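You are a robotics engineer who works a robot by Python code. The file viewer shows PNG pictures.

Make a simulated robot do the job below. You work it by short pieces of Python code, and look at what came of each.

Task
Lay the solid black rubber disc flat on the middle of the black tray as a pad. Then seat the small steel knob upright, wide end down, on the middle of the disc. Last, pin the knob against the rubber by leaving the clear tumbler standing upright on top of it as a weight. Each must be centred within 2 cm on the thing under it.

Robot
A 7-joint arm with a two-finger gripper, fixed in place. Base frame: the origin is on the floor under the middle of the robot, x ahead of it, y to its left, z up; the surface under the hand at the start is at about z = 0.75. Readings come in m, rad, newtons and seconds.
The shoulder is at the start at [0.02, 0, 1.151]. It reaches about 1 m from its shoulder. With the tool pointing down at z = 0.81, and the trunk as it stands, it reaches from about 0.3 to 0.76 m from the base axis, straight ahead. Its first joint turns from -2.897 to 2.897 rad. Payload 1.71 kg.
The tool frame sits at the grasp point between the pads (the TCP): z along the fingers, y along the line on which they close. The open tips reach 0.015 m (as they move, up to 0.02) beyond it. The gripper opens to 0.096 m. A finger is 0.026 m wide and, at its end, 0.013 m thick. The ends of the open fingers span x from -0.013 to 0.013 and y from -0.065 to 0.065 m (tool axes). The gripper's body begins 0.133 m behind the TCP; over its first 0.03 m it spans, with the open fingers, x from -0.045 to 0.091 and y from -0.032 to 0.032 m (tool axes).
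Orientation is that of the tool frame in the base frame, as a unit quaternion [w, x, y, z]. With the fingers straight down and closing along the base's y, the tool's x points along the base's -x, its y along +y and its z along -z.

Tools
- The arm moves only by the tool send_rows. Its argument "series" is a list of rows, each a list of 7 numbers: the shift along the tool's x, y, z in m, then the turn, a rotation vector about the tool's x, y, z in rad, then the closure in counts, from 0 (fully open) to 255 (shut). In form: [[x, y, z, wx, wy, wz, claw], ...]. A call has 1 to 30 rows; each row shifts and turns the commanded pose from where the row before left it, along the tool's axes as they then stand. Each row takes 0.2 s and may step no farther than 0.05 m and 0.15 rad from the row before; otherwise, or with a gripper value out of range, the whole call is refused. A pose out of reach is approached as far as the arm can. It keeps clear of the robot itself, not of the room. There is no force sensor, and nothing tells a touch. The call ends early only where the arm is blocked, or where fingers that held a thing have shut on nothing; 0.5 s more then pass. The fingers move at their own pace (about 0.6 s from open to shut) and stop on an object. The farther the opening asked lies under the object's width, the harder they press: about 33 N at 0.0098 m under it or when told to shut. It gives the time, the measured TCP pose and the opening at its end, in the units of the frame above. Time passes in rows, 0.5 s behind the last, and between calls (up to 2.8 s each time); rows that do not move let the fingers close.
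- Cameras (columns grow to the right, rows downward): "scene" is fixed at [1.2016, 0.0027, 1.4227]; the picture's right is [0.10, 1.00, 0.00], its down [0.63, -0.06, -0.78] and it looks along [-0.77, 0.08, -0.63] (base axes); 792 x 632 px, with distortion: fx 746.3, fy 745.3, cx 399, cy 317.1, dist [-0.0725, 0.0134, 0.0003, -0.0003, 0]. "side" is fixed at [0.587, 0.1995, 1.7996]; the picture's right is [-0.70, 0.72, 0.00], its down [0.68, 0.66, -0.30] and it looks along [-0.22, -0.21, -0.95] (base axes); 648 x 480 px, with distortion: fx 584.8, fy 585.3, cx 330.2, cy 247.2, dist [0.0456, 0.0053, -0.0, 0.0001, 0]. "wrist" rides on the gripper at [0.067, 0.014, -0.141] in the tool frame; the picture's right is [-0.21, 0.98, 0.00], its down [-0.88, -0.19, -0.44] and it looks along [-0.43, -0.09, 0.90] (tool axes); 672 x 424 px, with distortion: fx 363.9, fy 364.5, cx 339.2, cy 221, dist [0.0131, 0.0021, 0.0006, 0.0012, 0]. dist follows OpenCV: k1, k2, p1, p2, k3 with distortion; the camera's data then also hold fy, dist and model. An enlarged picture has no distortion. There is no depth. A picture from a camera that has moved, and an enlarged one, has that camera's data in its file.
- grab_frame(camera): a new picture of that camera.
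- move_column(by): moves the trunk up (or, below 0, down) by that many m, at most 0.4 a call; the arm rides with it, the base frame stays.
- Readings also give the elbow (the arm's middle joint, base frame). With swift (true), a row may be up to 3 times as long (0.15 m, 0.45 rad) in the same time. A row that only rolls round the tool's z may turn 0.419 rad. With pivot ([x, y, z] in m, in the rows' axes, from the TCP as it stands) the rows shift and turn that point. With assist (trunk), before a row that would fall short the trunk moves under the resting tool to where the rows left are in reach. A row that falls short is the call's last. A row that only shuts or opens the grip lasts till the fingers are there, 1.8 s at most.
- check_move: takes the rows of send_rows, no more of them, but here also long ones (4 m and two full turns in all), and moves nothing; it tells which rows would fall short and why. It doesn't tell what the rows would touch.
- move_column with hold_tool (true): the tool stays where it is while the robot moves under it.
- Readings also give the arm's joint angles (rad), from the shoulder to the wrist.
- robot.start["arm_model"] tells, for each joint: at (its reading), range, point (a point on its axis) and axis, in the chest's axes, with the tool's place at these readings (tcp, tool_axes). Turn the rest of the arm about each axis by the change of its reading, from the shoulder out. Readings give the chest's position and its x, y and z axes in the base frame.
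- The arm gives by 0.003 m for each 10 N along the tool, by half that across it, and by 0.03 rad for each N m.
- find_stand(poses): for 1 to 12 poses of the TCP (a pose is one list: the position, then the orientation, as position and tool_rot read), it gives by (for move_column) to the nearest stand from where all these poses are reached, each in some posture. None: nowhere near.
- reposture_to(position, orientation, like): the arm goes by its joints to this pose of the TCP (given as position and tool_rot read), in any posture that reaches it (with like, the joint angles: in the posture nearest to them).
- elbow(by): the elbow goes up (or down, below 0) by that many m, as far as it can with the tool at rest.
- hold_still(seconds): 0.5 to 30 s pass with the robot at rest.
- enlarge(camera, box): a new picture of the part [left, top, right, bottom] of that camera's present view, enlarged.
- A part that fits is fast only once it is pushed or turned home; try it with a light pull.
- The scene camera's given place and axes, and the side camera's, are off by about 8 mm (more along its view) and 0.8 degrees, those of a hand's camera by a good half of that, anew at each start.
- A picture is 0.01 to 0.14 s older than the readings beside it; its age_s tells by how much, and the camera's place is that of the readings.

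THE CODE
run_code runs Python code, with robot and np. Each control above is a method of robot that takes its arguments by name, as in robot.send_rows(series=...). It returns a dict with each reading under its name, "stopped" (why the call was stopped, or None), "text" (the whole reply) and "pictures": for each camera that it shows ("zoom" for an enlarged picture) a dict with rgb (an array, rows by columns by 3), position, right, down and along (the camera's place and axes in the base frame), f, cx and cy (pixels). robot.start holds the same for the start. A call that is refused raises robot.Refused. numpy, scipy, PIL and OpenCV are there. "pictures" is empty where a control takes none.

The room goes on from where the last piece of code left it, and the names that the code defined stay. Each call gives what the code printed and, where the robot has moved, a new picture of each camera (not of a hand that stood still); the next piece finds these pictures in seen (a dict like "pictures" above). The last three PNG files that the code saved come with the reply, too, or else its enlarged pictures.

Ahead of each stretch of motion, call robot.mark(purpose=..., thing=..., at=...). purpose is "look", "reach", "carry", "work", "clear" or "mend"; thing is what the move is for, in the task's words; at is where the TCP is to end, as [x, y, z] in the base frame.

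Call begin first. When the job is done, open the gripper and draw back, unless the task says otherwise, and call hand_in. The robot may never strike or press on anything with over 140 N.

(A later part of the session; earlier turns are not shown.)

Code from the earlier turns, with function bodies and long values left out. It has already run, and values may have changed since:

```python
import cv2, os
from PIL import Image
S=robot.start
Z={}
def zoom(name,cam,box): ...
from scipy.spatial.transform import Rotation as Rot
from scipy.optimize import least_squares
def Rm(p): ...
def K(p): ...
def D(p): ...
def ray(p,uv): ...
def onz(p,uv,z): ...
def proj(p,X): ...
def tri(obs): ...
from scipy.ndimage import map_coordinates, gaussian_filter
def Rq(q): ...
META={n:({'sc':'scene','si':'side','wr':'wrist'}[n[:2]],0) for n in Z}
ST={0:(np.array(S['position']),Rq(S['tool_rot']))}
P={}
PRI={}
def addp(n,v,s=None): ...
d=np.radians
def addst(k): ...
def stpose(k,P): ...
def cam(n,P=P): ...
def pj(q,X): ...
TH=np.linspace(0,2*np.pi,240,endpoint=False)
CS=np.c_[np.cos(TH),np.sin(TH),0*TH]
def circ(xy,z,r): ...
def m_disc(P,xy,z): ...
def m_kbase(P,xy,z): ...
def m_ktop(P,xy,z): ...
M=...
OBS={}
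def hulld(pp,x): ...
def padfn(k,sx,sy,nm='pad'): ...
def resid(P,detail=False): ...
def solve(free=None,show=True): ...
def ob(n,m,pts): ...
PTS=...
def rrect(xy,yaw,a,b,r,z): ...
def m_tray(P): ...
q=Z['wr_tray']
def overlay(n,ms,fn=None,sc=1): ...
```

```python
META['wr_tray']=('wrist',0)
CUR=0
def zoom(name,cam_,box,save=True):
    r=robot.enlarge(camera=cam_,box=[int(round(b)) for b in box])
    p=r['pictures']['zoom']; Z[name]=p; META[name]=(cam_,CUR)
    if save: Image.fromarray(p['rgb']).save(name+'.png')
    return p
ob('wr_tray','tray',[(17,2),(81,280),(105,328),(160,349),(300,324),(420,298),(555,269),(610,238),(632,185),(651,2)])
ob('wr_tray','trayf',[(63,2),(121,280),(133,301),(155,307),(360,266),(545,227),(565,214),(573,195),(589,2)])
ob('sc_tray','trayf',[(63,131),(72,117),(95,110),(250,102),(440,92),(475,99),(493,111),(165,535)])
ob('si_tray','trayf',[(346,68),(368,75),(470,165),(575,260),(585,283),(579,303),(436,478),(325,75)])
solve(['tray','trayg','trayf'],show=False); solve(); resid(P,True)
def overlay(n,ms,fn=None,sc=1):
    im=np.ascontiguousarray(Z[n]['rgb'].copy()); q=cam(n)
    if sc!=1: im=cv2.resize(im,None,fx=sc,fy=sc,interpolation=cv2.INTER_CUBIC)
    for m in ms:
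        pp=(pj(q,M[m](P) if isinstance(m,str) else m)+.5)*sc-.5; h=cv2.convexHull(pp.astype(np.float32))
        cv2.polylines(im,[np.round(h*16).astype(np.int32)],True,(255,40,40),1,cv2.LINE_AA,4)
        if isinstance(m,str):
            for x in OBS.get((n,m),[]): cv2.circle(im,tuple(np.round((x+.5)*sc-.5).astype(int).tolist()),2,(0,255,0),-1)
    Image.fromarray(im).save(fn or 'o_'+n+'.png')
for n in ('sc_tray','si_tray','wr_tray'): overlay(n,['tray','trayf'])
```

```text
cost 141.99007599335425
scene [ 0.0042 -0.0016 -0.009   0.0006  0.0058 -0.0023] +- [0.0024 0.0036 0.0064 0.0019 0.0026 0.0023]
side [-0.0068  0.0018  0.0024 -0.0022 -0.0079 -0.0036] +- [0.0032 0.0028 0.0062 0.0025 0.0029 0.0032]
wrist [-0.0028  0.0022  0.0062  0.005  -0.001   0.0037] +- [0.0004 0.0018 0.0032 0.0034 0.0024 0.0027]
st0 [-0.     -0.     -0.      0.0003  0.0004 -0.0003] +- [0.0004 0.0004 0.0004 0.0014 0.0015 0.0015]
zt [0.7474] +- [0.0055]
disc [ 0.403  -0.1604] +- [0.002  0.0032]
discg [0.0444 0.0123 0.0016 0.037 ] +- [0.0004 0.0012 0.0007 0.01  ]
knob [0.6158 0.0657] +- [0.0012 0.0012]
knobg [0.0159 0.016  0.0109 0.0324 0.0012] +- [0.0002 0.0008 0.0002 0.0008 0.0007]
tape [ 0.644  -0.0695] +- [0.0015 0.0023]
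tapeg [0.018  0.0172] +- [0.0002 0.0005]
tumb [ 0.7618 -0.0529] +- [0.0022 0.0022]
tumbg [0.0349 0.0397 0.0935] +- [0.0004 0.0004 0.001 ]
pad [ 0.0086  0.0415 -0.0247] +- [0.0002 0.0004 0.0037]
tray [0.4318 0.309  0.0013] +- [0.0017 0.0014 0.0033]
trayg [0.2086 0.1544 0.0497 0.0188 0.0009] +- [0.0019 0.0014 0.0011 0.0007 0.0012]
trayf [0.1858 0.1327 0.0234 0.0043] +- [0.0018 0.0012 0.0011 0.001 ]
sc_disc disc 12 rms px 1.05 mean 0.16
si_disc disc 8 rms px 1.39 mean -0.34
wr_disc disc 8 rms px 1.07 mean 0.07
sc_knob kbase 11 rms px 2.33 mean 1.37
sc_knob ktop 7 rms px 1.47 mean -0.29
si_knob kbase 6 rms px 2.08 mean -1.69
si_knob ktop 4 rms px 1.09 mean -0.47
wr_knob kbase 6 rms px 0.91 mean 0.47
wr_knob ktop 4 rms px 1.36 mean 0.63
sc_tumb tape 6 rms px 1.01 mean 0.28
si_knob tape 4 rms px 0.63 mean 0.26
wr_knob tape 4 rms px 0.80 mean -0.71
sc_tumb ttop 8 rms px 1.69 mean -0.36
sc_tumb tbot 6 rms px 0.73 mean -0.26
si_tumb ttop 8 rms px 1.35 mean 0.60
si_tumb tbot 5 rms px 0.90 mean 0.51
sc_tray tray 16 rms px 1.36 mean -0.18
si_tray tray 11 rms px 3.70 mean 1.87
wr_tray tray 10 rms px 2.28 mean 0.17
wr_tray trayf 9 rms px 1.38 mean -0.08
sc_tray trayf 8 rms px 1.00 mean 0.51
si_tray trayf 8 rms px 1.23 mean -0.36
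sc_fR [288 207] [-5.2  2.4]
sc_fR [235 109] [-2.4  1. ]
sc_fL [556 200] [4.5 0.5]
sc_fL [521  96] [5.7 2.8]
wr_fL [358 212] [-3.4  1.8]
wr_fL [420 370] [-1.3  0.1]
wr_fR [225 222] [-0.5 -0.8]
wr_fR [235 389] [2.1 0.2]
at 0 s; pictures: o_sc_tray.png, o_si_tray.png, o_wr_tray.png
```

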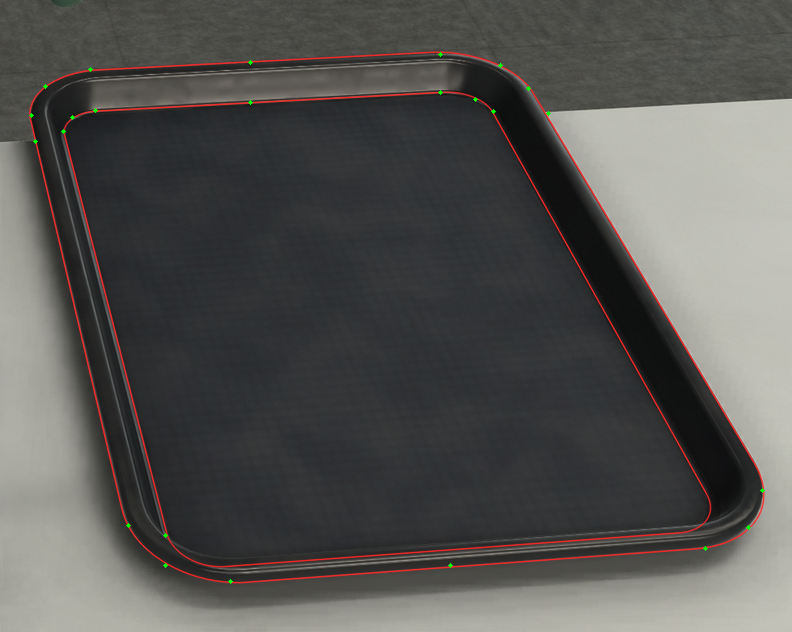

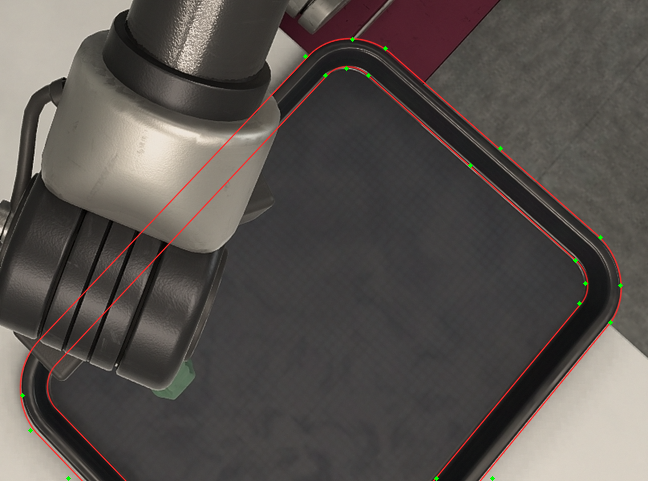

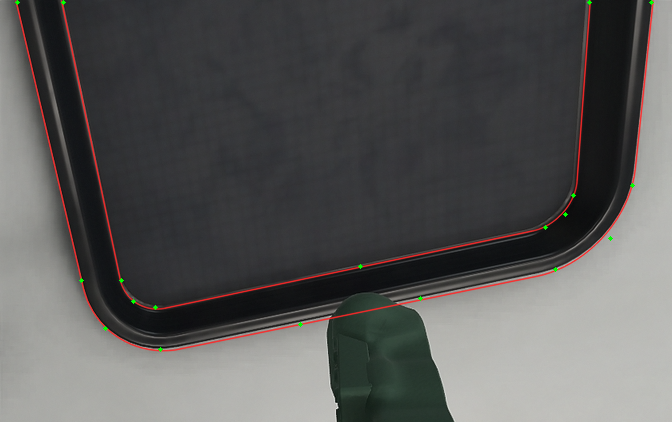

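```python
def normals(pp,x):
    e=0.5; g=np.c_[hulld(pp,x+[e,0])-hulld(pp,x-[e,0]),hulld(pp,x+[0,e])-hulld(pp,x-[0,e])]
    return g/np.linalg.norm(g,axis=1,keepdims=True)
def edge(n,x,nr,w,pol=0,sig=1.0):
    im=gaussian_filter(Z[n]['rgb'].astype(float),(sig,sig,0)); s=np.arange(-w,w+.01,.25); out=[];st=[]
    for a,b in zip(x,nr):
        t=np.array([-b[1],b[0]]); prof=0
        for k in (-2,-1,0,1,2):
            pts=a+s[:,None]*b+k*t
            prof=prof+np.array([map_coordinates(im[:,:,c],[pts[:,1],pts[:,0]],order=1,mode='nearest') for c in range(3)]).T/5
        g=gaussian_filter(np.gradient(prof,.25,axis=0),(2,0))
        g=np.linalg.norm(g,axis=1)/1.73 if pol==0 else pol*g.mean(1)
        i=g.argmax(); out.append(a+s[i]*b); st.append(g[i] if 0<i<len(s)-1 else 0)
    return np.array(out),np.array(st)
def snap(n,m,w=4,pol=0,thr=1.5):
    x=OBS[(n,m)]; pp=pj(cam(n),M[m](P)); nr=normals(pp,x); x=x-nr*hulld(pp,x)[:,None]*.7
    y,st=edge(n,x,nr,w,pol); OBS[(n,m)]=y[st>thr]
def auto(n,m,w=5,pol=0,thr=2,ang=None,N=36,nogreen=True):
    pp=pj(cam(n),M[m](P)); a=np.radians(np.arange(0,360,360/N) if ang is None else np.array(ang)); nr=np.c_[np.cos(a),np.sin(a)]
    x=pp[(nr@pp.T).argmax(1)]; H,W=Z[n]['rgb'].shape[:2]
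    ok=(x[:,0]>w+2)&(x[:,0]<W-w-3)&(x[:,1]>w+2)&(x[:,1]<H-w-3); x=x[ok];nr=nr[ok]
    if nogreen:
        im=gaussian_filter(Z[n]['rgb'].astype(float),(2,2,0)); g=cv2.dilate(((im[:,:,1]-im[:,:,0])>10).astype(np.uint8),np.ones((2*int(w)+9,)*2,np.uint8))
        ok=g[x[:,1].astype(int),x[:,0].astype(int)]==0; x=x[ok];nr=nr[ok]
    y,st=edge(n,x,nr,w,pol); OBS[(n,m)]=y[st>thr]
for n in ('si_tray','wr_tray'): snap(n,'tray',6,1,3)
snap('sc_tray','tray',3,1,3)
for n in ('sc_disc','si_disc','wr_disc'): auto(n,'disc',5,1)
for n in ('sc_tumb','si_knob','wr_knob'): auto(n,'tape',4,-1,N=16)
for n in ('sc_knob','si_knob','wr_knob'): snap(n,'kbase',4,1)
# fingertip balls
addp('tip',[0.005,0.058,0.007,0.008],[.003,.004,.004,.003])
u=np.random.RandomState(0); i=np.arange(900)+.5; ph=np.arccos(1-2*i/900); th=np.pi*(1+5**.5)*i
SPH=np.c_[np.cos(th)*np.sin(ph),np.sin(th)*np.sin(ph),np.cos(ph)]
def tipm(k,sx,sy,nm='tip'):
    def f(P):
        t,R,_=stpose(k,P); g=P[nm]; return t+R@(g[:3]*[sx,sy,1])+SPH*g[3]
    name='tip%d_%d_%d'%(k,sx,sy); M[name]=f; return name
ob('sc_fR',tipm(0,-1,1),[(400,585),(420,588),(445,579),(465,562)])
ob('sc_fL',tipm(0,-1,-1),[(283,555),(305,585),(345,601),(375,598),(456,495)])
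ob('wr_fL',tipm(0,1,-1),[(255,68),(280,48),(310,40),(335,46)])
ob('wr_fR',tipm(0,1,1),[(222,55),(245,33),(280,25),(310,32)])
for k in list(OBS):
    if k[1].startswith('tip'):
        x=OBS[k]; pp=pj(cam(k[0]),M[k[1]](P)); OBS[k]=edge(k[0],x,normals(pp,x),3)[0]
solve(); resid(P,True)
qd=[0,0,1,0]
for ps in ([[0.403,-0.16,0.765],[0.432,0.309,0.77],[0.616,0.066,0.775]],[[0.762,-0.053,0.82],[0.762,-0.053,0.92],[0.432,0.309,0.88],[0.432,0.309,1.0]]):
    print(robot.find_stand(poses=[p+qd for p in ps])['text'])
```

```text
cost 64.64832710000948
scene [ 0.0035 -0.0013 -0.0092  0.0006  0.0066 -0.0015] +- [0.0017 0.0028 0.0063 0.0018 0.0018 0.0016]
side [-0.007   0.0024  0.0018 -0.0024 -0.0083 -0.0016] +- [0.003  0.0027 0.0061 0.0024 0.0027 0.002 ]
wrist [-0.0029  0.0015  0.0057  0.001  -0.0003  0.0039] +- [0.0003 0.0013 0.0024 0.0029 0.0018 0.001 ]
st0 [-0.      0.     -0.      0.0002  0.0001 -0.0002] +- [0.0004 0.0004 0.0004 0.0013 0.0015 0.0014]
zt [0.748] +- [0.0042]
disc [ 0.404  -0.1602] +- [0.0017 0.003 ]
discg [0.0443 0.0125 0.0016 0.037 ] +- [0.0004 0.0012 0.0007 0.01  ]
knob [0.6169 0.0655] +- [0.001  0.0011]
knobg [0.0159 0.0161 0.0109 0.0325 0.0013] +- [0.0002 0.0008 0.0002 0.0008 0.0007]
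tape [ 0.6449 -0.0697] +- [0.0012 0.0022]
tapeg [0.0181 0.0176] +- [0.0002 0.0005]
tumb [ 0.7627 -0.0532] +- [0.002  0.0021]
tumbg [0.0348 0.0397 0.0938] +- [0.0003 0.0004 0.001 ]
pad [ 0.0087  0.0417 -0.0243] +- [0.0002 0.0004 0.0026]
tray [0.4332 0.3088 0.0008] +- [0.0015 0.0013 0.0021]
trayg [0.2066 0.1539 0.0482 0.0183 0.0028] +- [0.0018 0.0013 0.0009 0.0007 0.0011]
trayf [0.1853 0.1326 0.0232 0.0044] +- [0.0016 0.0012 0.001  0.001 ]
tip [0.0067 0.0564 0.006  0.0077] +- [0.0004 0.0005 0.0027 0.0003]
sc_disc disc 35 rms px 0.77 mean 0.30
si_disc disc 36 rms px 0.58 mean -0.18
wr_disc disc 13 rms px 0.42 mean -0.03
sc_knob kbase 10 rms px 1.39 mean 0.75
sc_knob ktop 7 rms px 0.99 mean -0.00
si_knob kbase 5 rms px 1.82 mean -1.31
si_knob ktop 4 rms px 0.80 mean -0.26
wr_knob kbase 5 rms px 0.52 mean 0.42
wr_knob ktop 4 rms px 1.15 mean 0.18
sc_tumb tape 16 rms px 0.21 mean 0.00
si_knob tape 16 rms px 0.34 mean -0.01
wr_knob tape 16 rms px 0.14 mean 0.00
sc_tumb ttop 8 rms px 1.70 mean -0.49
sc_tumb tbot 6 rms px 0.98 mean -0.28
si_tumb ttop 8 rms px 1.47 mean 0.73
si_tumb tbot 5 rms px 0.93 mean 0.50
sc_tray tray 12 rms px 0.49 mean -0.09
si_tray tray 11 rms px 0.33 mean 0.17
wr_tray tray 10 rms px 0.16 mean -0.04
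wr_tray trayf 9 rms px 1.43 mean -0.14
sc_tray trayf 8 rms px 1.14 mean 0.54
si_tray trayf 8 rms px 1.16 mean -0.30
sc_fR tip0_-1_1 4 rms px 2.32 mean -0.07
sc_fL tip0_-1_-1 5 rms px 2.31 mean 0.83
wr_fL tip0_1_-1 4 rms px 1.22 mean -0.06
wr_fR tip0_1_1 4 rms px 1.22 mean 0.05
sc_fR [288 207] [-2.9  1.4]
sc_fR [235 109] [-0.8 -0.7]
sc_fL [556 200] [2.7 0.2]
sc_fL [521  96] [3.4 1.8]
wr_fL [358 212] [-2.2  1.4]
wr_fL [420 370] [ 0.1 -0.5]
wr_fR [225 222] [-0.3 -0.8]
wr_fR [235 389] [2.  0.1]
by: -0.1
by: None
at 0 s; pictures: scene, wrist, side
```

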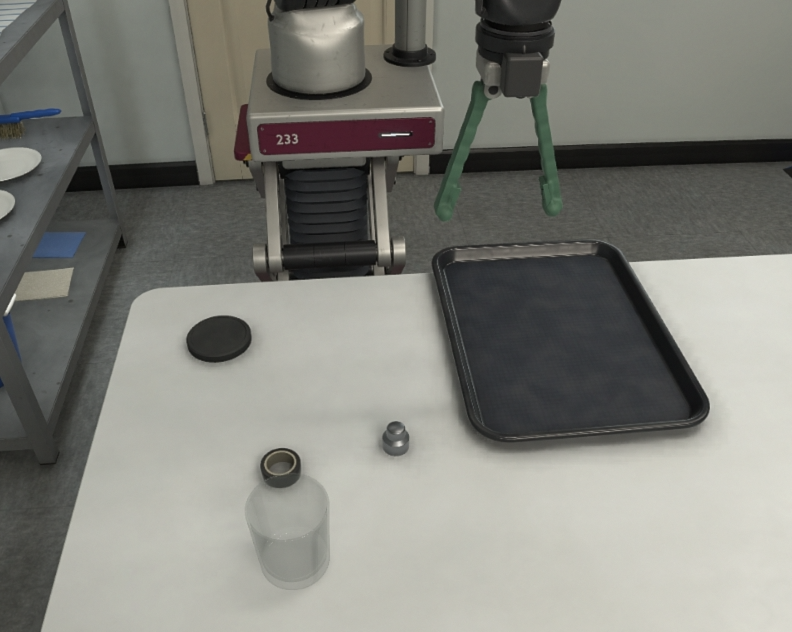

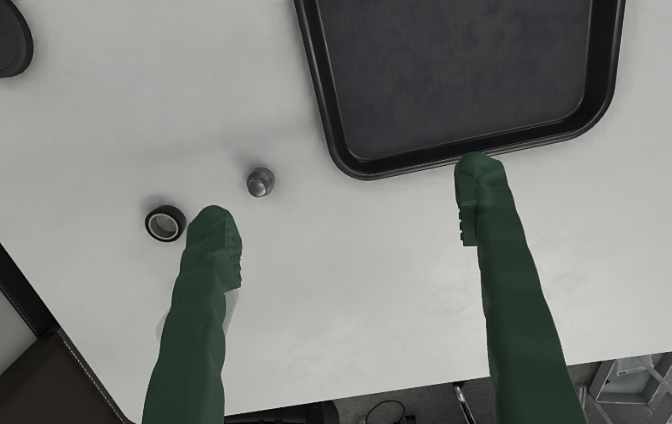

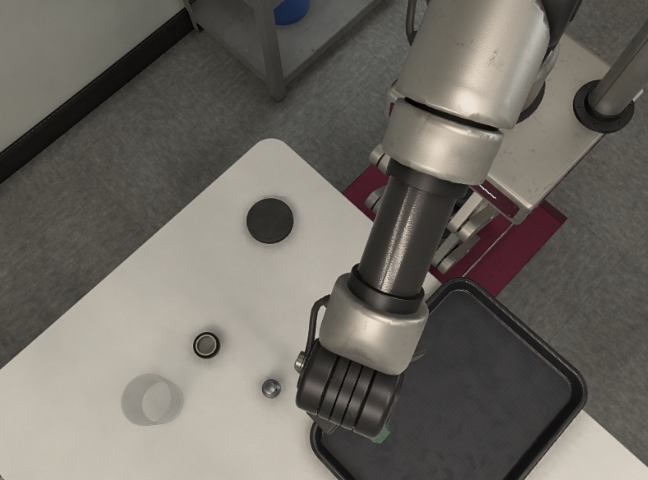

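```python
R0=Rq([0,0,1,0])
def Rt(yaw=0,lean=0): # lean>0: fingers point outward (forward)
    return Rot.from_euler('z',yaw,degrees=True).as_matrix()@Rot.from_euler('y',-lean,degrees=True).as_matrix()@R0
def qR(R):
    q=Rot.from_matrix(R).as_quat(); return [float(q[3]),float(q[0]),float(q[1]),float(q[2])]
CMD=[np.array(S['position']),Rq(S['tool_rot']),0]
def rows_for(poses,start=None):
    p,R=(start or CMD)[:2]; out=[]
    for p2,R2,g in poses:
        out.append([*map(float,R.T@(np.array(p2)-p)),*map(float,Rot.from_matrix(R.T@R2).as_rotvec()),float(g)]); p,R=np.array(p2,float),R2
    return out
print(Rt(0,20)[:,2])
for nm,p,R in [('disc',[0.404,-0.16,0.765],Rt()),('tray',[0.433,0.309,0.77],Rt()),('knob',[0.617,0.066,0.775],Rt())]+[('tumb%d'%l,[0.763,-0.053,z],Rt(0,l)) for l in (0,10,20,30) for z in (0.81,0.9)]+[('tt%d'%l,[0.433,0.309,z],Rt(y,l)) for l in (20,30) for y in (0,35) for z in (0.86,0.98)]:
    print(nm,p,robot.find_stand(poses=[p+qR(R)])['text'],'|',robot.check_move(series=rows_for([(p,R,0)]))['text'])
```

```text
[ 0.342   0.     -0.9397]
disc [0.404, -0.16, 0.765] by: 0.0 | every row is in reach
tray [0.433, 0.309, 0.77] by: 0.0 | every row is in reach
knob [0.617, 0.066, 0.775] by: -0.1 | every row is in reach
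tumb0 [0.763, -0.053, 0.81] by: None | would fall short: row 1 (row 1: the arm is stretched; short by 0.005 m and 0.0 rad; the last pose is in reach with the trunk moved by -0.05 m; with assist the robot looks for a place from which the rows are in reach)
tumb0 [0.763, -0.053, 0.9] by: None | every row is in reach
tumb10 [0.763, -0.053, 0.81] by: 0.0 | every row is in reach
tumb10 [0.763, -0.053, 0.9] by: 0.0 | every row is in reach
tumb20 [0.763, -0.053, 0.81] by: -0.1 | every row is in reach
tumb20 [0.763, -0.053, 0.9] by: 0.0 | every row is in reach
tumb30 [0.763, -0.053, 0.81] by: -0.1 | every row is in reach
tumb30 [0.763, -0.053, 0.9] by: 0.0 | every row is in reach
tt20 [0.433, 0.309, 0.86] by: 0.0 | every row is in reach
tt20 [0.433, 0.309, 0.98] by: 0.0 | every row is in reach
tt20 [0.433, 0.309, 0.86] by: 0.0 | every row is in reach
tt20 [0.433, 0.309, 0.98] by: 0.0 | every row is in reach
tt30 [0.433, 0.309, 0.86] by: 0.0 | every row is in reach
tt30 [0.433, 0.309, 0.98] by: 0.0 | every row is in reach
tt30 [0.433, 0.309, 0.86] by: 0.0 | every row is in reach
tt30 [0.433, 0.309, 0.98] by: 0.0 | every row is in reach
at 0 s; pictures: scene, wrist, side
```

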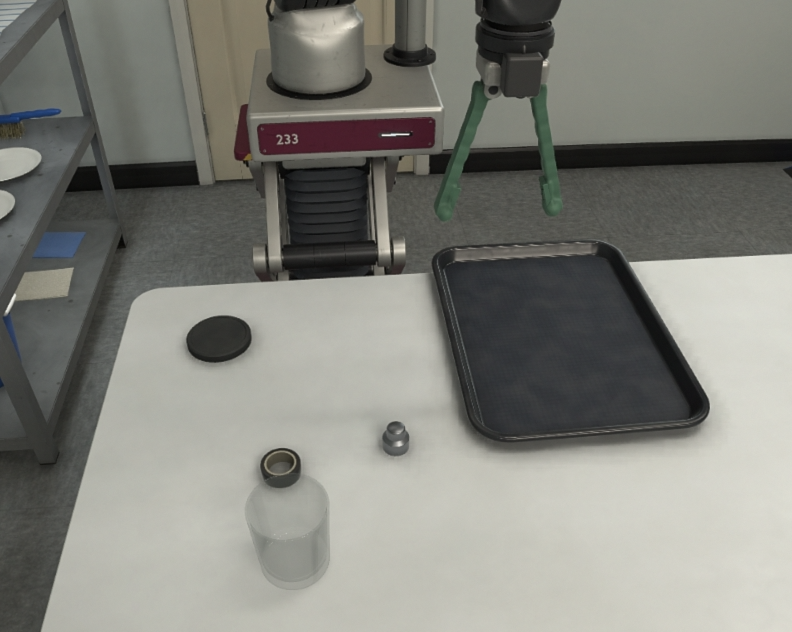

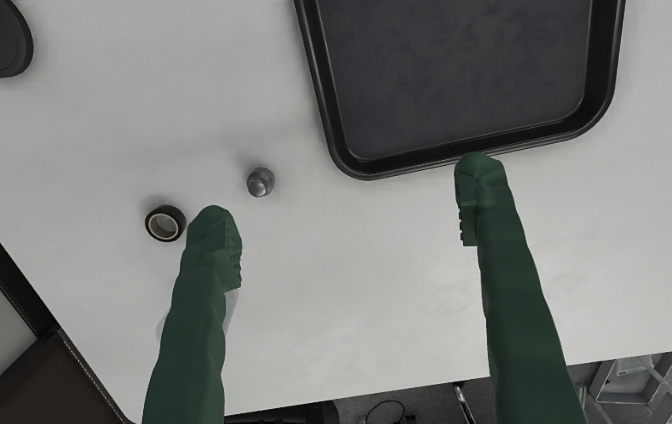

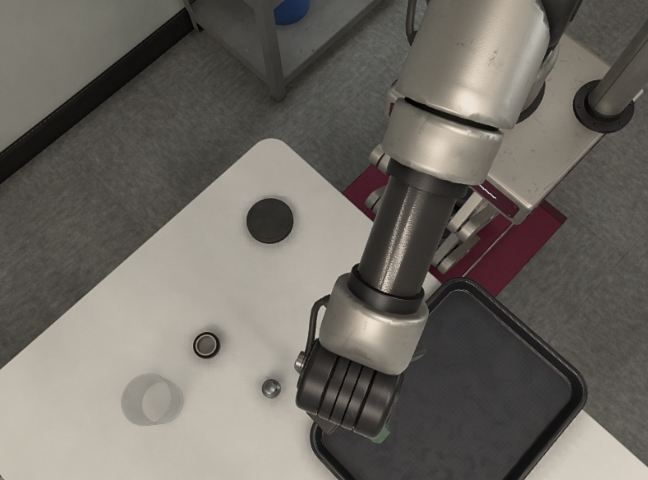

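```python
from scipy.spatial.transform import Slerp
from math import comb
def path(ctrl,R1=None,g=None,vmax=0.045,start=None,rspan=(0,1),gspan=(0,0.5),nmin=3):
    p0,Ra,g0=start or CMD; C=np.vstack([p0]+[np.array(c,float) for c in ctrl]); n=len(C)-1
    R1=Ra if R1 is None else R1; g=g0 if g is None else g
    t=np.linspace(0,1,500); B=sum(comb(n,i)*(t**i*(1-t)**(n-i))[:,None]*C[i] for i in range(n+1))
    s=np.r_[0,np.cumsum(np.linalg.norm(np.diff(B,axis=0),axis=1))]; L=s[-1]
    v=np.minimum(1,np.minimum(t,1-t)/0.28); v=np.sin(v*np.pi/2); prof=np.cumsum(v); prof=(prof-prof[0])/(prof[-1]-prof[0])
    N=max(nmin,int(np.ceil(L/vmax/v.mean()))); sl=Slerp([0,1],Rot.from_matrix([Ra,R1])); out=[]
    for k in range(1,N+1):
        u=np.interp(k/N,t,prof); p=np.array([np.interp(u*L,s,B[:,j]) for j in range(3)])
        a=np.clip((u-rspan[0])/(rspan[1]-rspan[0]),0,1); b=np.clip((u-gspan[0])/(gspan[1]-gspan[0]),0,1)
        out.append((p,sl(a).as_matrix(),round(g0+(g-g0)*b)))
    return out
LOG=[]
def go(poses):
    global CMD,CUR,last
    rows=rows_for(poses); r=robot.send_rows(series=rows); last=r
    CMD=[np.array(poses[-1][0]),poses[-1][1],poses[-1][2]]
    CUR=max(ST)+1; ST[CUR]=(np.array(r['position']),Rq(r['tool_rot'])); addst(CUR); LOG.append(r['text'])
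    print('station',CUR,len(rows),'rows; stopped:',r['stopped']); print(r['text'])
    print('pos err',ST[CUR][0]-CMD[0],'rot err',Rot.from_matrix(ST[CUR][1]@CMD[1].T).as_rotvec())
    return r
tgt=[0.404,-0.160,0.815]
ps=path([[0.47,-0.02,1.0],[0.404,-0.16,0.93],tgt],Rt())
print(robot.check_move(series=rows_for(ps))['text'])
robot.mark(purpose='reach',thing='black rubber disc',at=[0.404,-0.160,0.766])
go(ps)
```

```text
every row is in reach
station 1 13 rows; stopped: None
time: 3.6
position: [0.4044, -0.1601, 0.8159]
tool_rot: [-0.001, 0.0, 1.0, 0.0]
grip_width: 0.096
joint angles: [0.44, 0.787, 0.033, 2.204, -0.126, 0.136, -0.29]
elbow: [0.3007, -0.131, 1.408]
joints allow a turn about the tool's z of: [4.538, -3.84]
trunk travel left (down, up): [-0.23, 0.155]
chest position: [0.0194, -0.0005, 1.1508]
chest axes: [[0.9999, -0.0001, -0.0165], [0.0001, 1.0, 0.0001], [0.0165, -0.0001, 0.9999]]
pos err [ 0.0004 -0.0001  0.0009] rot err [0.    0.002 0.   ]
at 4 s; pictures: scene, wrist, side
```

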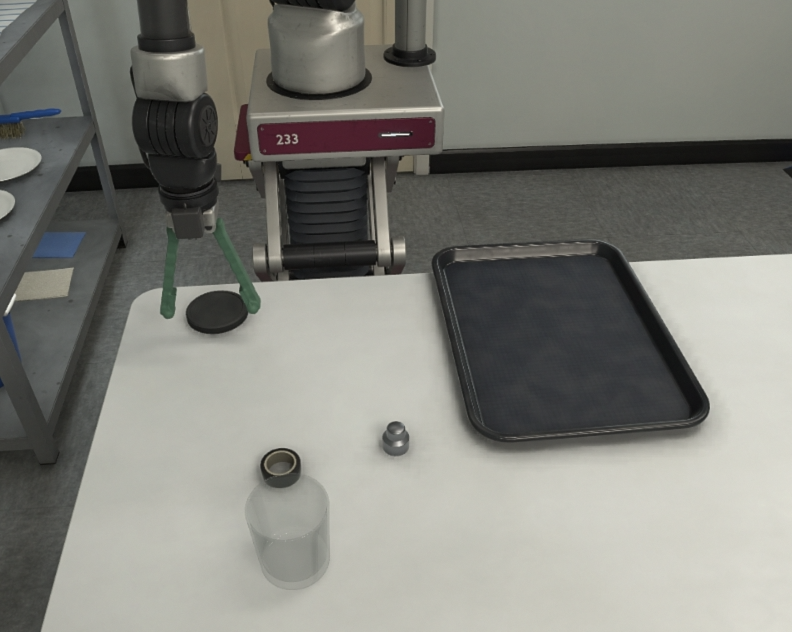

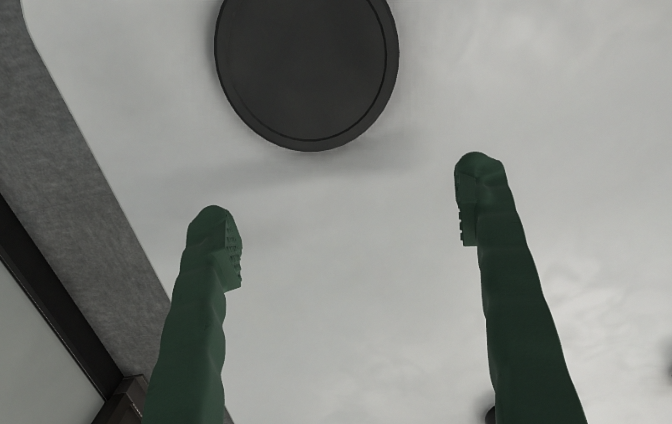

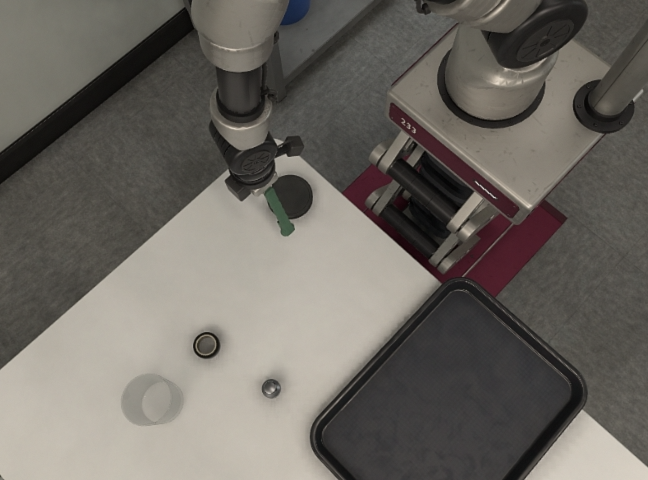

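```python
zoom('sc1','scene',[150,260,280,364])
zoom('si1','side',[240,165,340,240])
zoom('wr1','wrist',[170,0,450,176])
r=robot.grab_frame(camera='scene'); print(r['text'])
a=r['pictures']['scene']['rgb'].astype(float); b=seen['scene']['rgb'].astype(float)
print(np.abs(a-b)[280:370,170:270].mean(),np.abs(a-b)[480:570,470:570].mean())
print(onz(cam('sc_disc'),pj(Z['sc_disc'],onz(seen['scene'],(216.5,308.5),0.76))[0],0.7605))
```

```text
taken
0.8057407407407408 0.7937777777777778
[ 0.3447 -0.1681  0.7605]
at 4 s; pictures: sc1.png, si1.png, wr1.png
```

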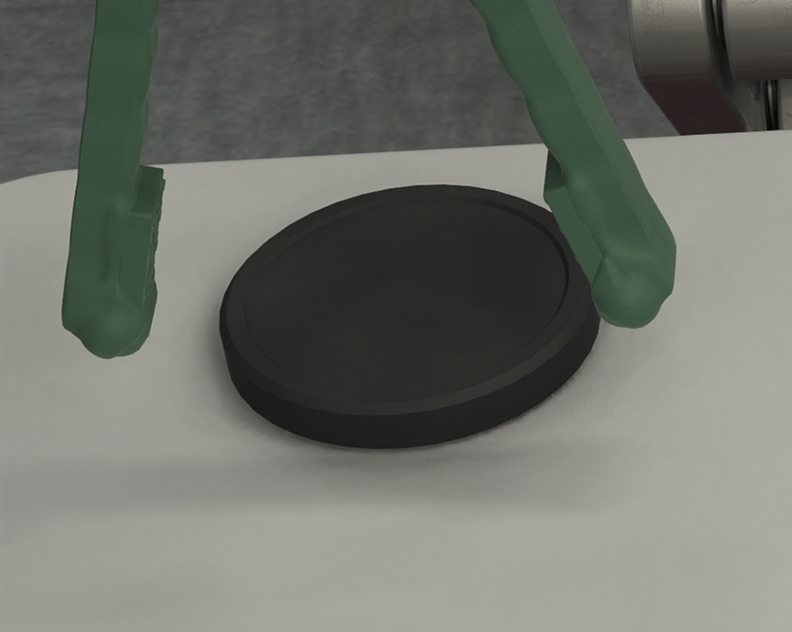

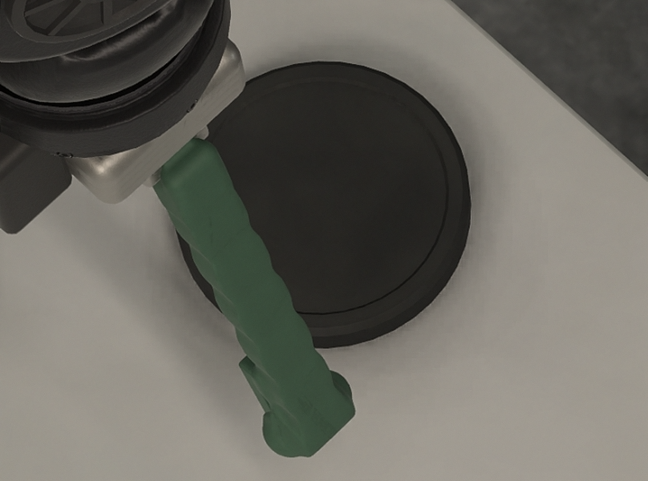

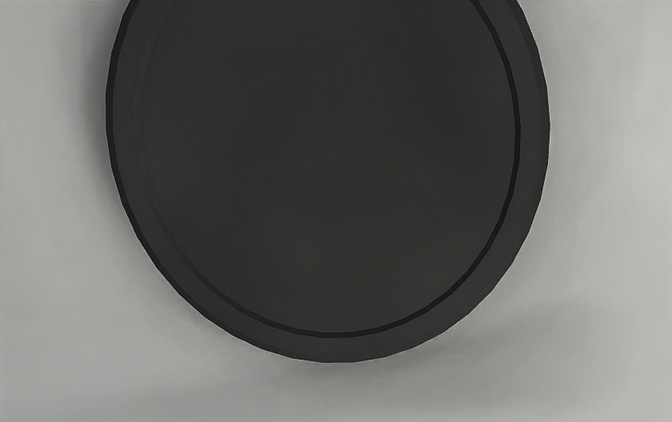

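```python
addp('disc1',[0.3447,-0.168],.05)
M['disc1']=lambda P:m_disc(P,P['disc1'],P['zt'][0])
def tipobs(n,k,sx,sy,ang,w=8,pol=0,nm='tip'):
    m=tipm(k,sx,sy,nm); auto(n,m,w,pol,ang=ang,nogreen=False); return m
for w in (14,4):
    auto('sc1','disc1',w,1); auto('si1','disc1',w,1,ang=range(-110,85,10)); auto('wr1','disc1',w,1)
    solve(['disc1'],show=False)
a=tipobs('sc1',1,-1,1,[45,65,85]); b=tipobs('sc1',1,-1,-1,[95,115,135]); c=tipobs('si1',1,-1,1,[110,130,150,170]); e=tipobs('si1',1,1,1,[-60,-40,-20])
solve()
overlay('sc1',['disc1',a,b]);overlay('si1',['disc1',c,e]);overlay('wr1',['disc1'])
x,y=P['disc1']
for z in (0.79,0.765): print(robot.check_move(series=rows_for([([x,y,z],Rt(),0)]))['text'])
```

```text
cost 74.99621607531734
scene [ 0.0049 -0.0021 -0.0051  0.0008  0.0057 -0.0021] +- [0.0014 0.0024 0.0023 0.0015 0.0015 0.0013]
side [-0.0051  0.0031  0.0055 -0.0025 -0.0101 -0.0024] +- [0.0027 0.0025 0.0029 0.0023 0.0025 0.0018]
wrist [-0.0029  0.0019  0.0061  0.0023 -0.0002  0.0038] +- [0.0003 0.0013 0.0024 0.0025 0.0016 0.001 ]
st0 [-0.     -0.      0.     -0.0001 -0.0005  0.0007] +- [0.0004 0.0004 0.0004 0.0012 0.0014 0.0013]
zt [0.7501] +- [0.0028]
disc [ 0.4051 -0.1584] +- [0.0005 0.0005]
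discg [0.044  0.0126 0.0017 0.037 ] +- [0.0002 0.0011 0.0007 0.01  ]
knob [0.6165 0.0662] +- [0.0006 0.0005]
knobg [0.0158 0.016  0.0108 0.0323 0.0013] +- [0.0001 0.0008 0.0002 0.0007 0.0007]
tape [ 0.6445 -0.0681] +- [0.0005 0.0006]
tapeg [0.018  0.0175] +- [0.0001 0.0004]
tumb [ 0.7617 -0.0516] +- [0.0007 0.0007]
tumbg [0.0346 0.0395 0.0932] +- [0.0002 0.0001 0.0006]
pad [ 0.0087  0.0414 -0.0246] +- [0.0002 0.0002 0.0027]
tray [0.4336 0.308  0.002 ] +- [0.0008 0.0006 0.0018]
trayg [0.2054 0.153  0.0479 0.0182 0.003 ] +- [0.0005 0.0004 0.0008 0.0006 0.001 ]
trayf [0.1842 0.1319 0.0231 0.0045] +- [0.0006 0.0004 0.001  0.0009]
tip [0.0066 0.056  0.0055 0.0076] +- [0.0003 0.0002 0.0027 0.0002]
st1 [-0.     -0.     -0.      0.0006  0.0008 -0.0009] +- [0.0004 0.0004 0.0004 0.0015 0.0016 0.0015]
disc1 [ 0.346  -0.1656] +- [0.0005 0.0004]
every row is in reach
every row is in reach
at 4 s; pictures: scene, wrist, side, o_sc1.png, o_si1.png, o_wr1.png
```

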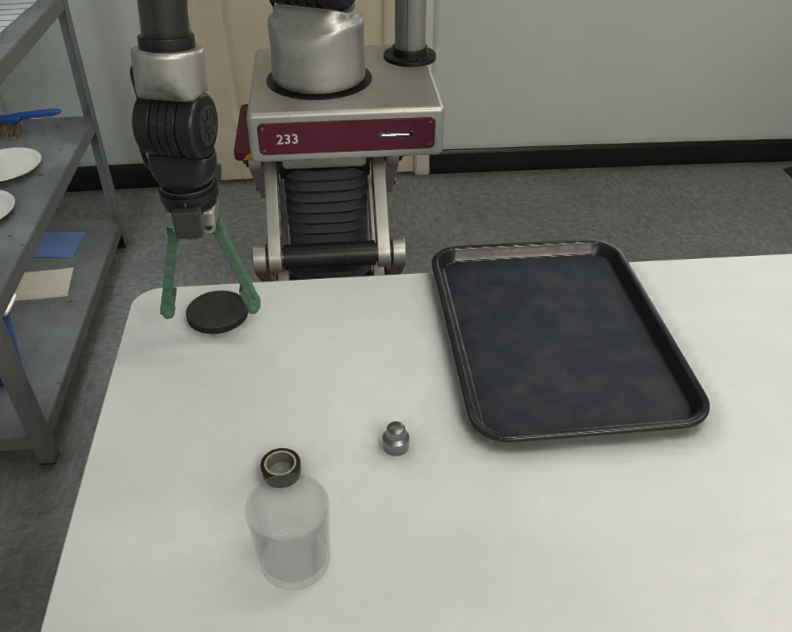

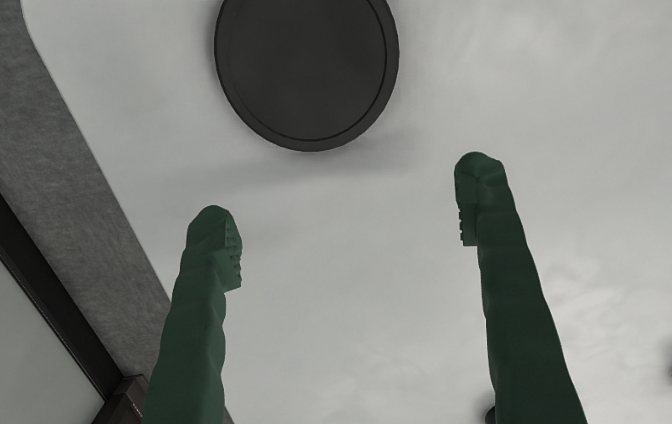

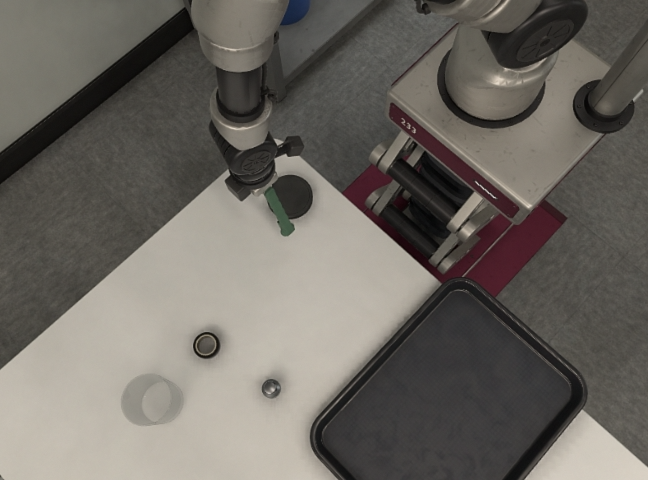

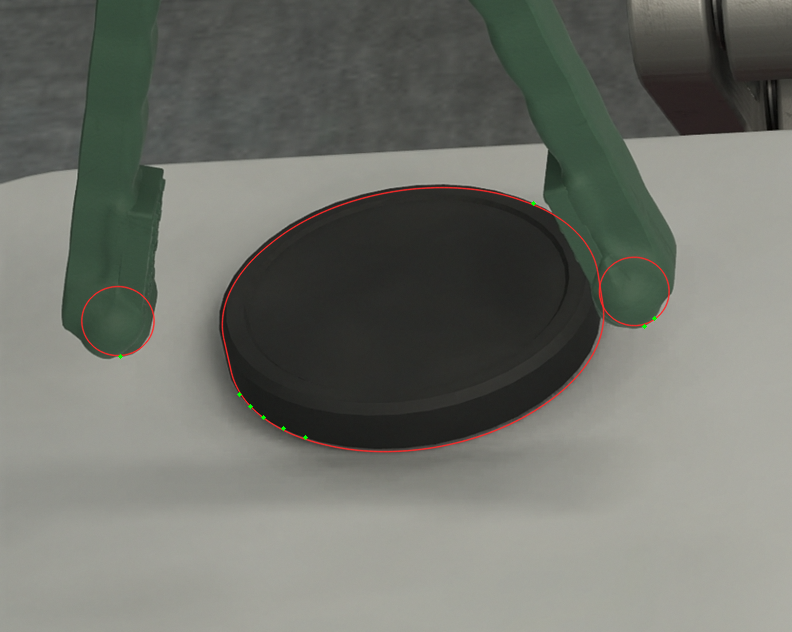

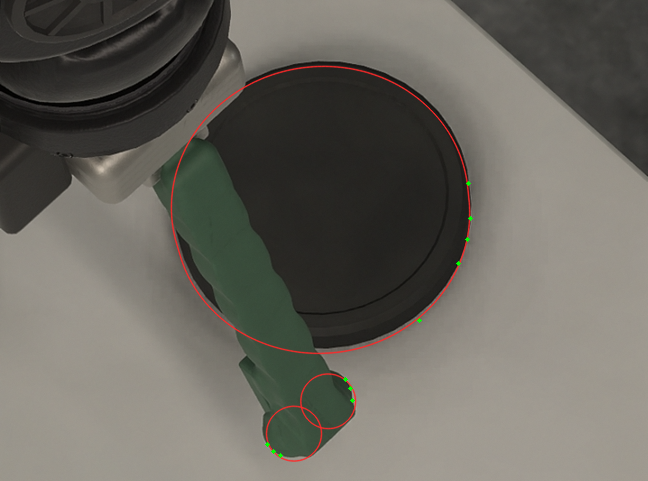

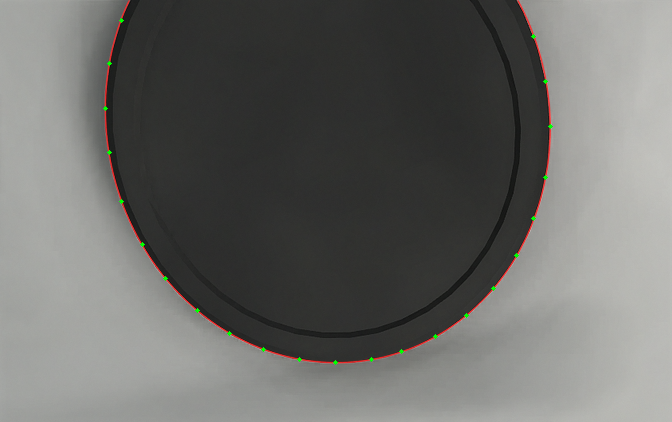

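```python
for w in (8,5):
    auto('sc1','disc1',w,1); auto('si1','disc1',w,1,ang=range(-110,85,10)); auto('wr1','disc1',w,1)
    a=tipobs('sc1',1,-1,1,[45,65,85],w+2,1); b=tipobs('sc1',1,-1,-1,[95,115,135],w+2,1); c=tipobs('si1',1,-1,1,[110,130,150,170],w,1); e=tipobs('si1',1,1,1,[-60,-40,-20],w,1)
    solve(show=(w==5))
resid(P,True)
print('tip low z when TCP z=0:',-(P['tip'][2]+P['tip'][3]),'TCP z for touch',P['zt'][0]+P['tip'][2]+P['tip'][3])
overlay('sc1',['disc1',a,b]);overlay('si1',['disc1',c,e])
```

```text
cost 75.98966707938634
scene [ 0.005  -0.0015 -0.0032  0.0021  0.0059 -0.0018] +- [0.0014 0.0024 0.0022 0.0015 0.0015 0.0013]
side [-0.0041  0.0011  0.0072 -0.0048 -0.0111 -0.0025] +- [0.0026 0.0022 0.0029 0.002  0.0024 0.0018]
wrist [-0.003   0.0019  0.0057  0.0023  0.      0.0039] +- [0.0003 0.0013 0.0024 0.0025 0.0016 0.0009]
st0 [ 0.      0.     -0.     -0.0002 -0.0013  0.0011] +- [0.0004 0.0004 0.0004 0.0012 0.0016 0.0013]
zt [0.7513] +- [0.0027]
disc [ 0.4056 -0.1574] +- [0.0005 0.0005]
discg [0.0437 0.0133 0.0018 0.037 ] +- [0.0002 0.001  0.0006 0.01  ]
knob [0.6164 0.0665] +- [0.0006 0.0005]
knobg [0.0158 0.0159 0.0108 0.0322 0.0013] +- [0.0001 0.0008 0.0002 0.0007 0.0007]
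tape [ 0.6443 -0.0675] +- [0.0005 0.0005]
tapeg [0.018  0.0175] +- [0.0001 0.0004]
tumb [ 0.7612 -0.051 ] +- [0.0007 0.0007]
tumbg [0.0344 0.0394 0.0928] +- [0.0002 0.0001 0.0006]
pad [ 0.0087  0.0415 -0.0247] +- [0.0002 0.0002 0.0027]
tray [0.4339 0.3077 0.0022] +- [0.0008 0.0006 0.0018]
trayg [0.2048 0.1526 0.0478 0.0182 0.0037] +- [0.0005 0.0003 0.0008 0.0006 0.001 ]
trayf [0.1836 0.1315 0.023  0.0048] +- [0.0005 0.0004 0.001  0.0009]
tip [0.0068 0.056  0.0051 0.0076] +- [0.0003 0.0002 0.0027 0.0003]
st1 [-0.     -0.0001  0.      0.0009  0.0015 -0.0014] +- [0.0004 0.0004 0.0004 0.0014 0.0017 0.0016]
disc1 [ 0.3457 -0.1655] +- [0.0005 0.0004]
sc_disc disc 35 rms px 0.84 mean 0.45
si_disc disc 36 rms px 0.49 mean 0.23
wr_disc disc 13 rms px 0.46 mean -0.11
sc_knob kbase 10 rms px 1.34 mean 0.74
sc_knob ktop 7 rms px 0.94 mean 0.01
si_knob kbase 5 rms px 1.73 mean -1.33
si_knob ktop 4 rms px 0.86 mean -0.38
wr_knob kbase 5 rms px 0.61 mean 0.50
wr_knob ktop 4 rms px 1.12 mean 0.28
sc_tumb tape 16 rms px 0.17 mean -0.02
si_knob tape 16 rms px 0.30 mean 0.01
wr_knob tape 16 rms px 0.15 mean 0.01
sc_tumb ttop 8 rms px 1.69 mean -0.61
sc_tumb tbot 6 rms px 0.99 mean -0.26
si_tumb ttop 8 rms px 1.53 mean 0.92
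si_tumb tbot 5 rms px 1.19 mean 0.49
sc_tray tray 12 rms px 0.44 mean -0.11
si_tray tray 11 rms px 0.31 mean 0.14
wr_tray tray 10 rms px 0.15 mean -0.00
wr_tray trayf 9 rms px 1.43 mean -0.14
sc_tray trayf 8 rms px 1.37 mean 0.64
si_tray trayf 8 rms px 1.22 mean -0.34
sc_fR tip0_-1_1 4 rms px 2.10 mean -0.68
sc_fL tip0_-1_-1 5 rms px 2.59 mean 0.79
wr_fL tip0_1_-1 4 rms px 1.19 mean 0.06
wr_fR tip0_1_1 4 rms px 1.26 mean 0.10
sc1 disc1 28 rms px 0.65 mean 0.06
si1 disc1 20 rms px 0.87 mean 0.76
wr1 disc1 23 rms px 0.44 mean -0.15
sc1 tip1_-1_1 3 rms px 0.49 mean 0.01
sc1 tip1_-1_-1 3 rms px 0.89 mean 0.86
si1 tip1_-1_1 4 rms px 1.17 mean -0.11
si1 tip1_1_1 3 rms px 1.81 mean -1.56
sc_fR [288 207] [-1.4  0.8]
sc_fR [235 109] [ 0.2 -1.1]
sc_fL [556 200] [ 0.8 -0.3]
sc_fL [521  96] [1.3 1.4]
wr_fL [358 212] [-1.7  1.2]
wr_fL [420 370] [ 0.6 -0.6]
wr_fR [225 222] [-1.2 -0.8]
wr_fR [235 389] [1.2 0.1]
tip low z when TCP z=0: -0.012739491028534142 TCP z for touch 0.7640073111891392
at 4 s; pictures: o_sc1.png, o_si1.png
```

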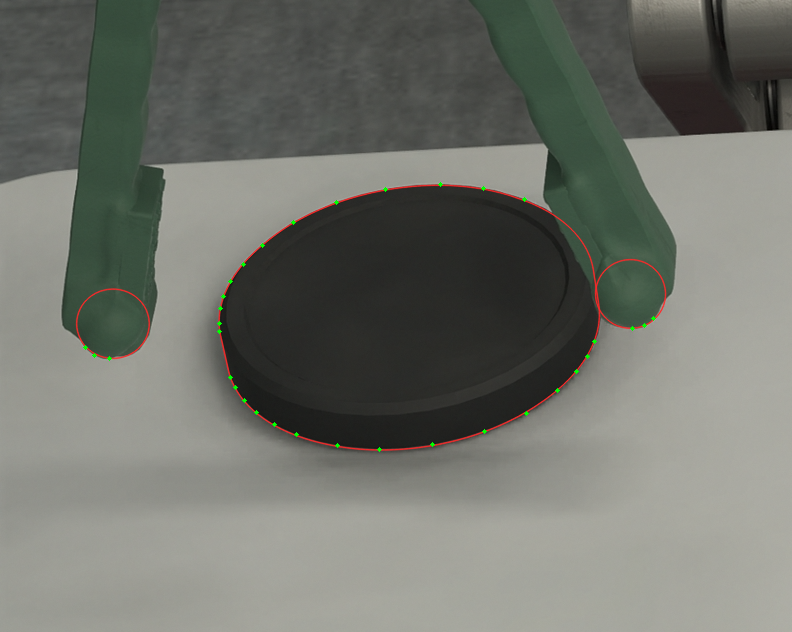

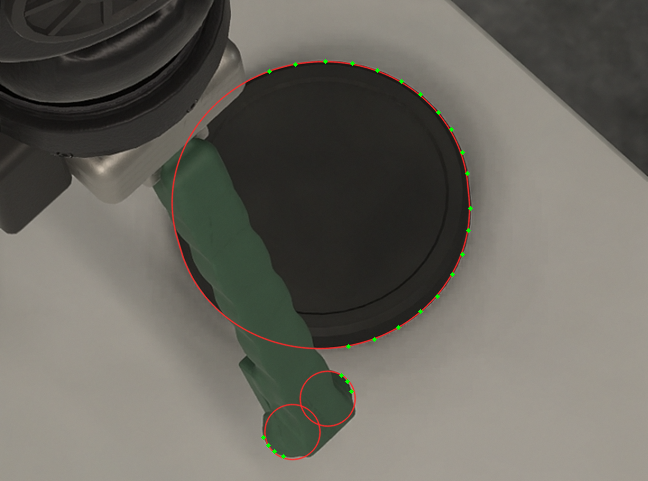

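```python
tgt=[0.3454,-0.1654,0.766]
ps=path([[0.36,-0.165,0.815],[0.3454,-0.1654,0.805],tgt],Rt(),vmax=0.02)
print(robot.check_move(series=rows_for(ps))['text'])
robot.mark(purpose='reach',thing='black rubber disc',at=tgt)
go(ps)
zoom('sc2','scene',[155,260,285,364])
```

```text
every row is in reach
station 2 6 rows; stopped: None
time: 5.3
position: [0.3444, -0.1666, 0.7652]
tool_rot: [-0.001, 0.001, 1.0, 0.0]
grip_width: 0.096
joint angles: [0.487, 0.906, -0.012, 2.321, -0.168, -0.101, -0.326]
elbow: [0.321, -0.1582, 1.3682]
joints allow a turn about the tool's z of: [5.061, -4.189]
trunk travel left (down, up): [-0.23, 0.155]
chest position: [0.0195, -0.0004, 1.1508]
chest axes: [[0.9999, -0.0001, -0.0166], [0.0001, 1.0, 0.0], [0.0166, 0.0, 0.9999]]
pos err [-0.001  -0.0012 -0.0008] rot err [ 0.     0.002 -0.002]
at 5 s; pictures: scene, wrist, side, sc2.png
```

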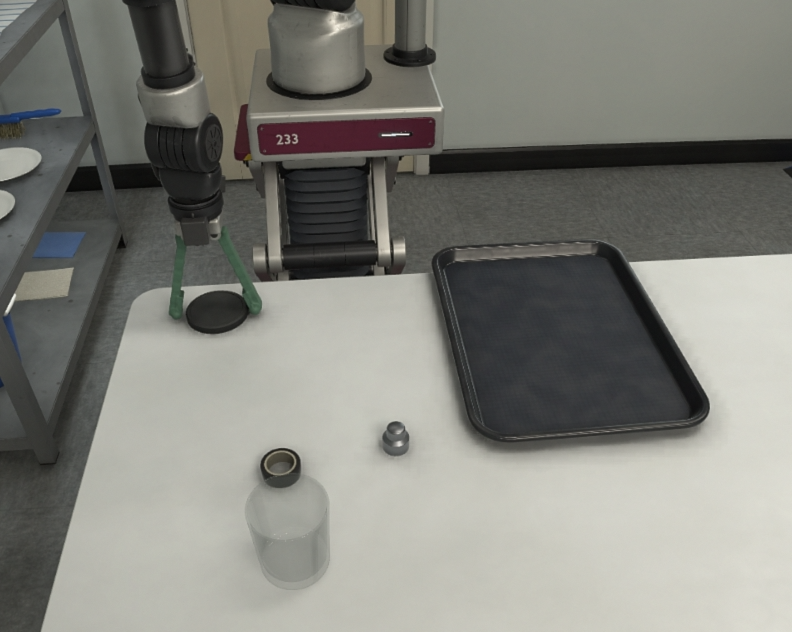

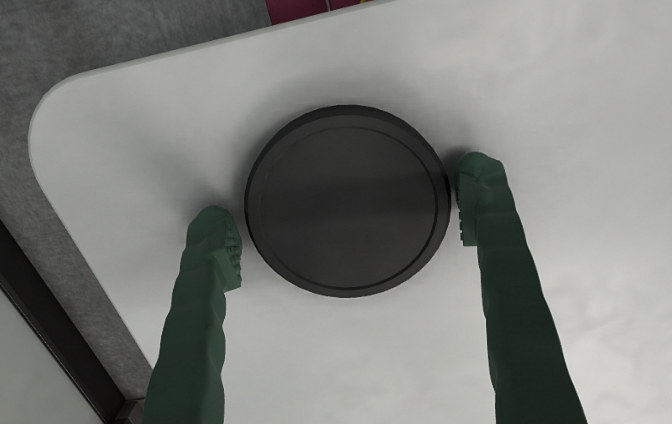

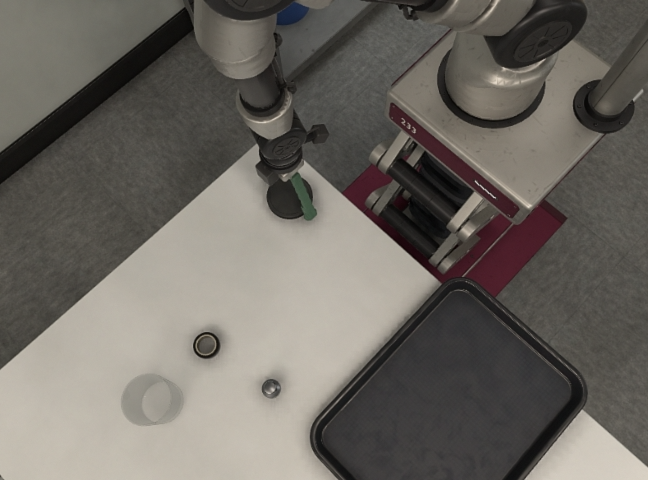

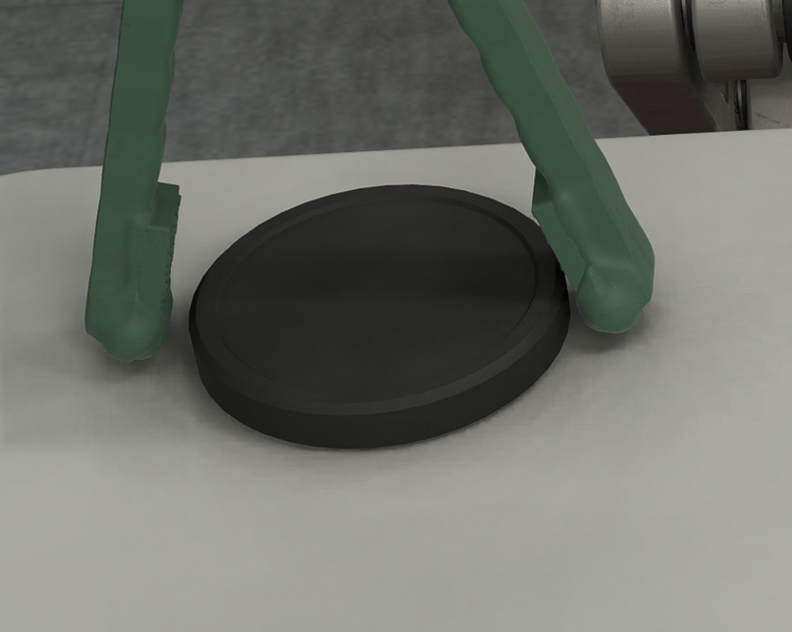

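```python
zoom('wr2','wrist',[170,90,520,310],save=False); zoom('si2','side',[240,165,340,240],save=False)
for w in (8,4):
    auto('wr2','disc1',w,1)
    a=tipobs('sc2',2,-1,1,[45,65,85],w+2,0); b=tipobs('sc2',2,-1,-1,[95,115,135],w+2,0); c=tipobs('si2',2,-1,1,[110,130,150],w,1); e=tipobs('si2',2,1,1,[-40,-20],w,0)
    solve(show=(w==4))
print('TCP z for touch',P['zt'][0]+P['tip'][2]+P['tip'][3])
overlay('sc2',['disc1',a,b]);overlay('si2',['disc1',c,e]);overlay('wr2',['disc1'])
```

```text
cost 88.55899857297345
scene [ 0.0047 -0.0006 -0.0049  0.0028  0.0058 -0.0011] +- [0.0013 0.0023 0.0021 0.0014 0.0014 0.0012]
side [-0.0032  0.0006  0.0057 -0.0048 -0.012  -0.0019] +- [0.0026 0.0022 0.0028 0.002  0.0024 0.0017]
wrist [-0.0029  0.0017  0.0054  0.0014 -0.0004  0.0037] +- [0.0003 0.0012 0.0024 0.0022 0.0016 0.0009]
st0 [-0.      0.      0.0001 -0.0003 -0.0011  0.0009] +- [0.0004 0.0004 0.0004 0.0012 0.0015 0.0012]
zt [0.7508] +- [0.0027]
disc [ 0.4052 -0.1583] +- [0.0004 0.0005]
discg [0.0439 0.0137 0.0022 0.037 ] +- [0.0001 0.001  0.0007 0.01  ]
knob [0.6166 0.066 ] +- [0.0005 0.0005]
knobg [0.0158 0.0159 0.0108 0.0322 0.0013] +- [0.0001 0.0008 0.0002 0.0007 0.0007]
tape [ 0.6446 -0.0683] +- [0.0005 0.0005]
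tapeg [0.018  0.0176] +- [0.0001 0.0004]
tumb [ 0.7617 -0.0518] +- [0.0006 0.0007]
tumbg [0.0345 0.0395 0.0929] +- [0.0002 0.0001 0.0005]
pad [ 0.0087  0.0416 -0.0245] +- [0.0002 0.0002 0.0026]
tray [0.4338 0.3077 0.0018] +- [0.0007 0.0006 0.0017]
trayg [0.2051 0.1528 0.0478 0.0181 0.0041] +- [0.0005 0.0003 0.0008 0.0006 0.001 ]
trayf [0.1838 0.1317 0.0229 0.0049] +- [0.0005 0.0003 0.001  0.0009]
tip [0.0068 0.0562 0.0055 0.0076] +- [0.0003 0.0002 0.0026 0.0003]
st1 [-0.0004 -0.0008  0.0001  0.0007  0.0016 -0.0012] +- [0.0003 0.0004 0.0003 0.0014 0.0017 0.0016]
disc1 [ 0.3452 -0.1663] +- [0.0004 0.0005]
st2 [ 0.0004  0.0008 -0.0002 -0.0001 -0.0002  0.0004] +- [0.0003 0.0005 0.0003 0.0015 0.0015 0.0015]
TCP z for touch 0.7638874166949137
at 5 s; pictures: o_sc2.png, o_si2.png, o_wr2.png
```

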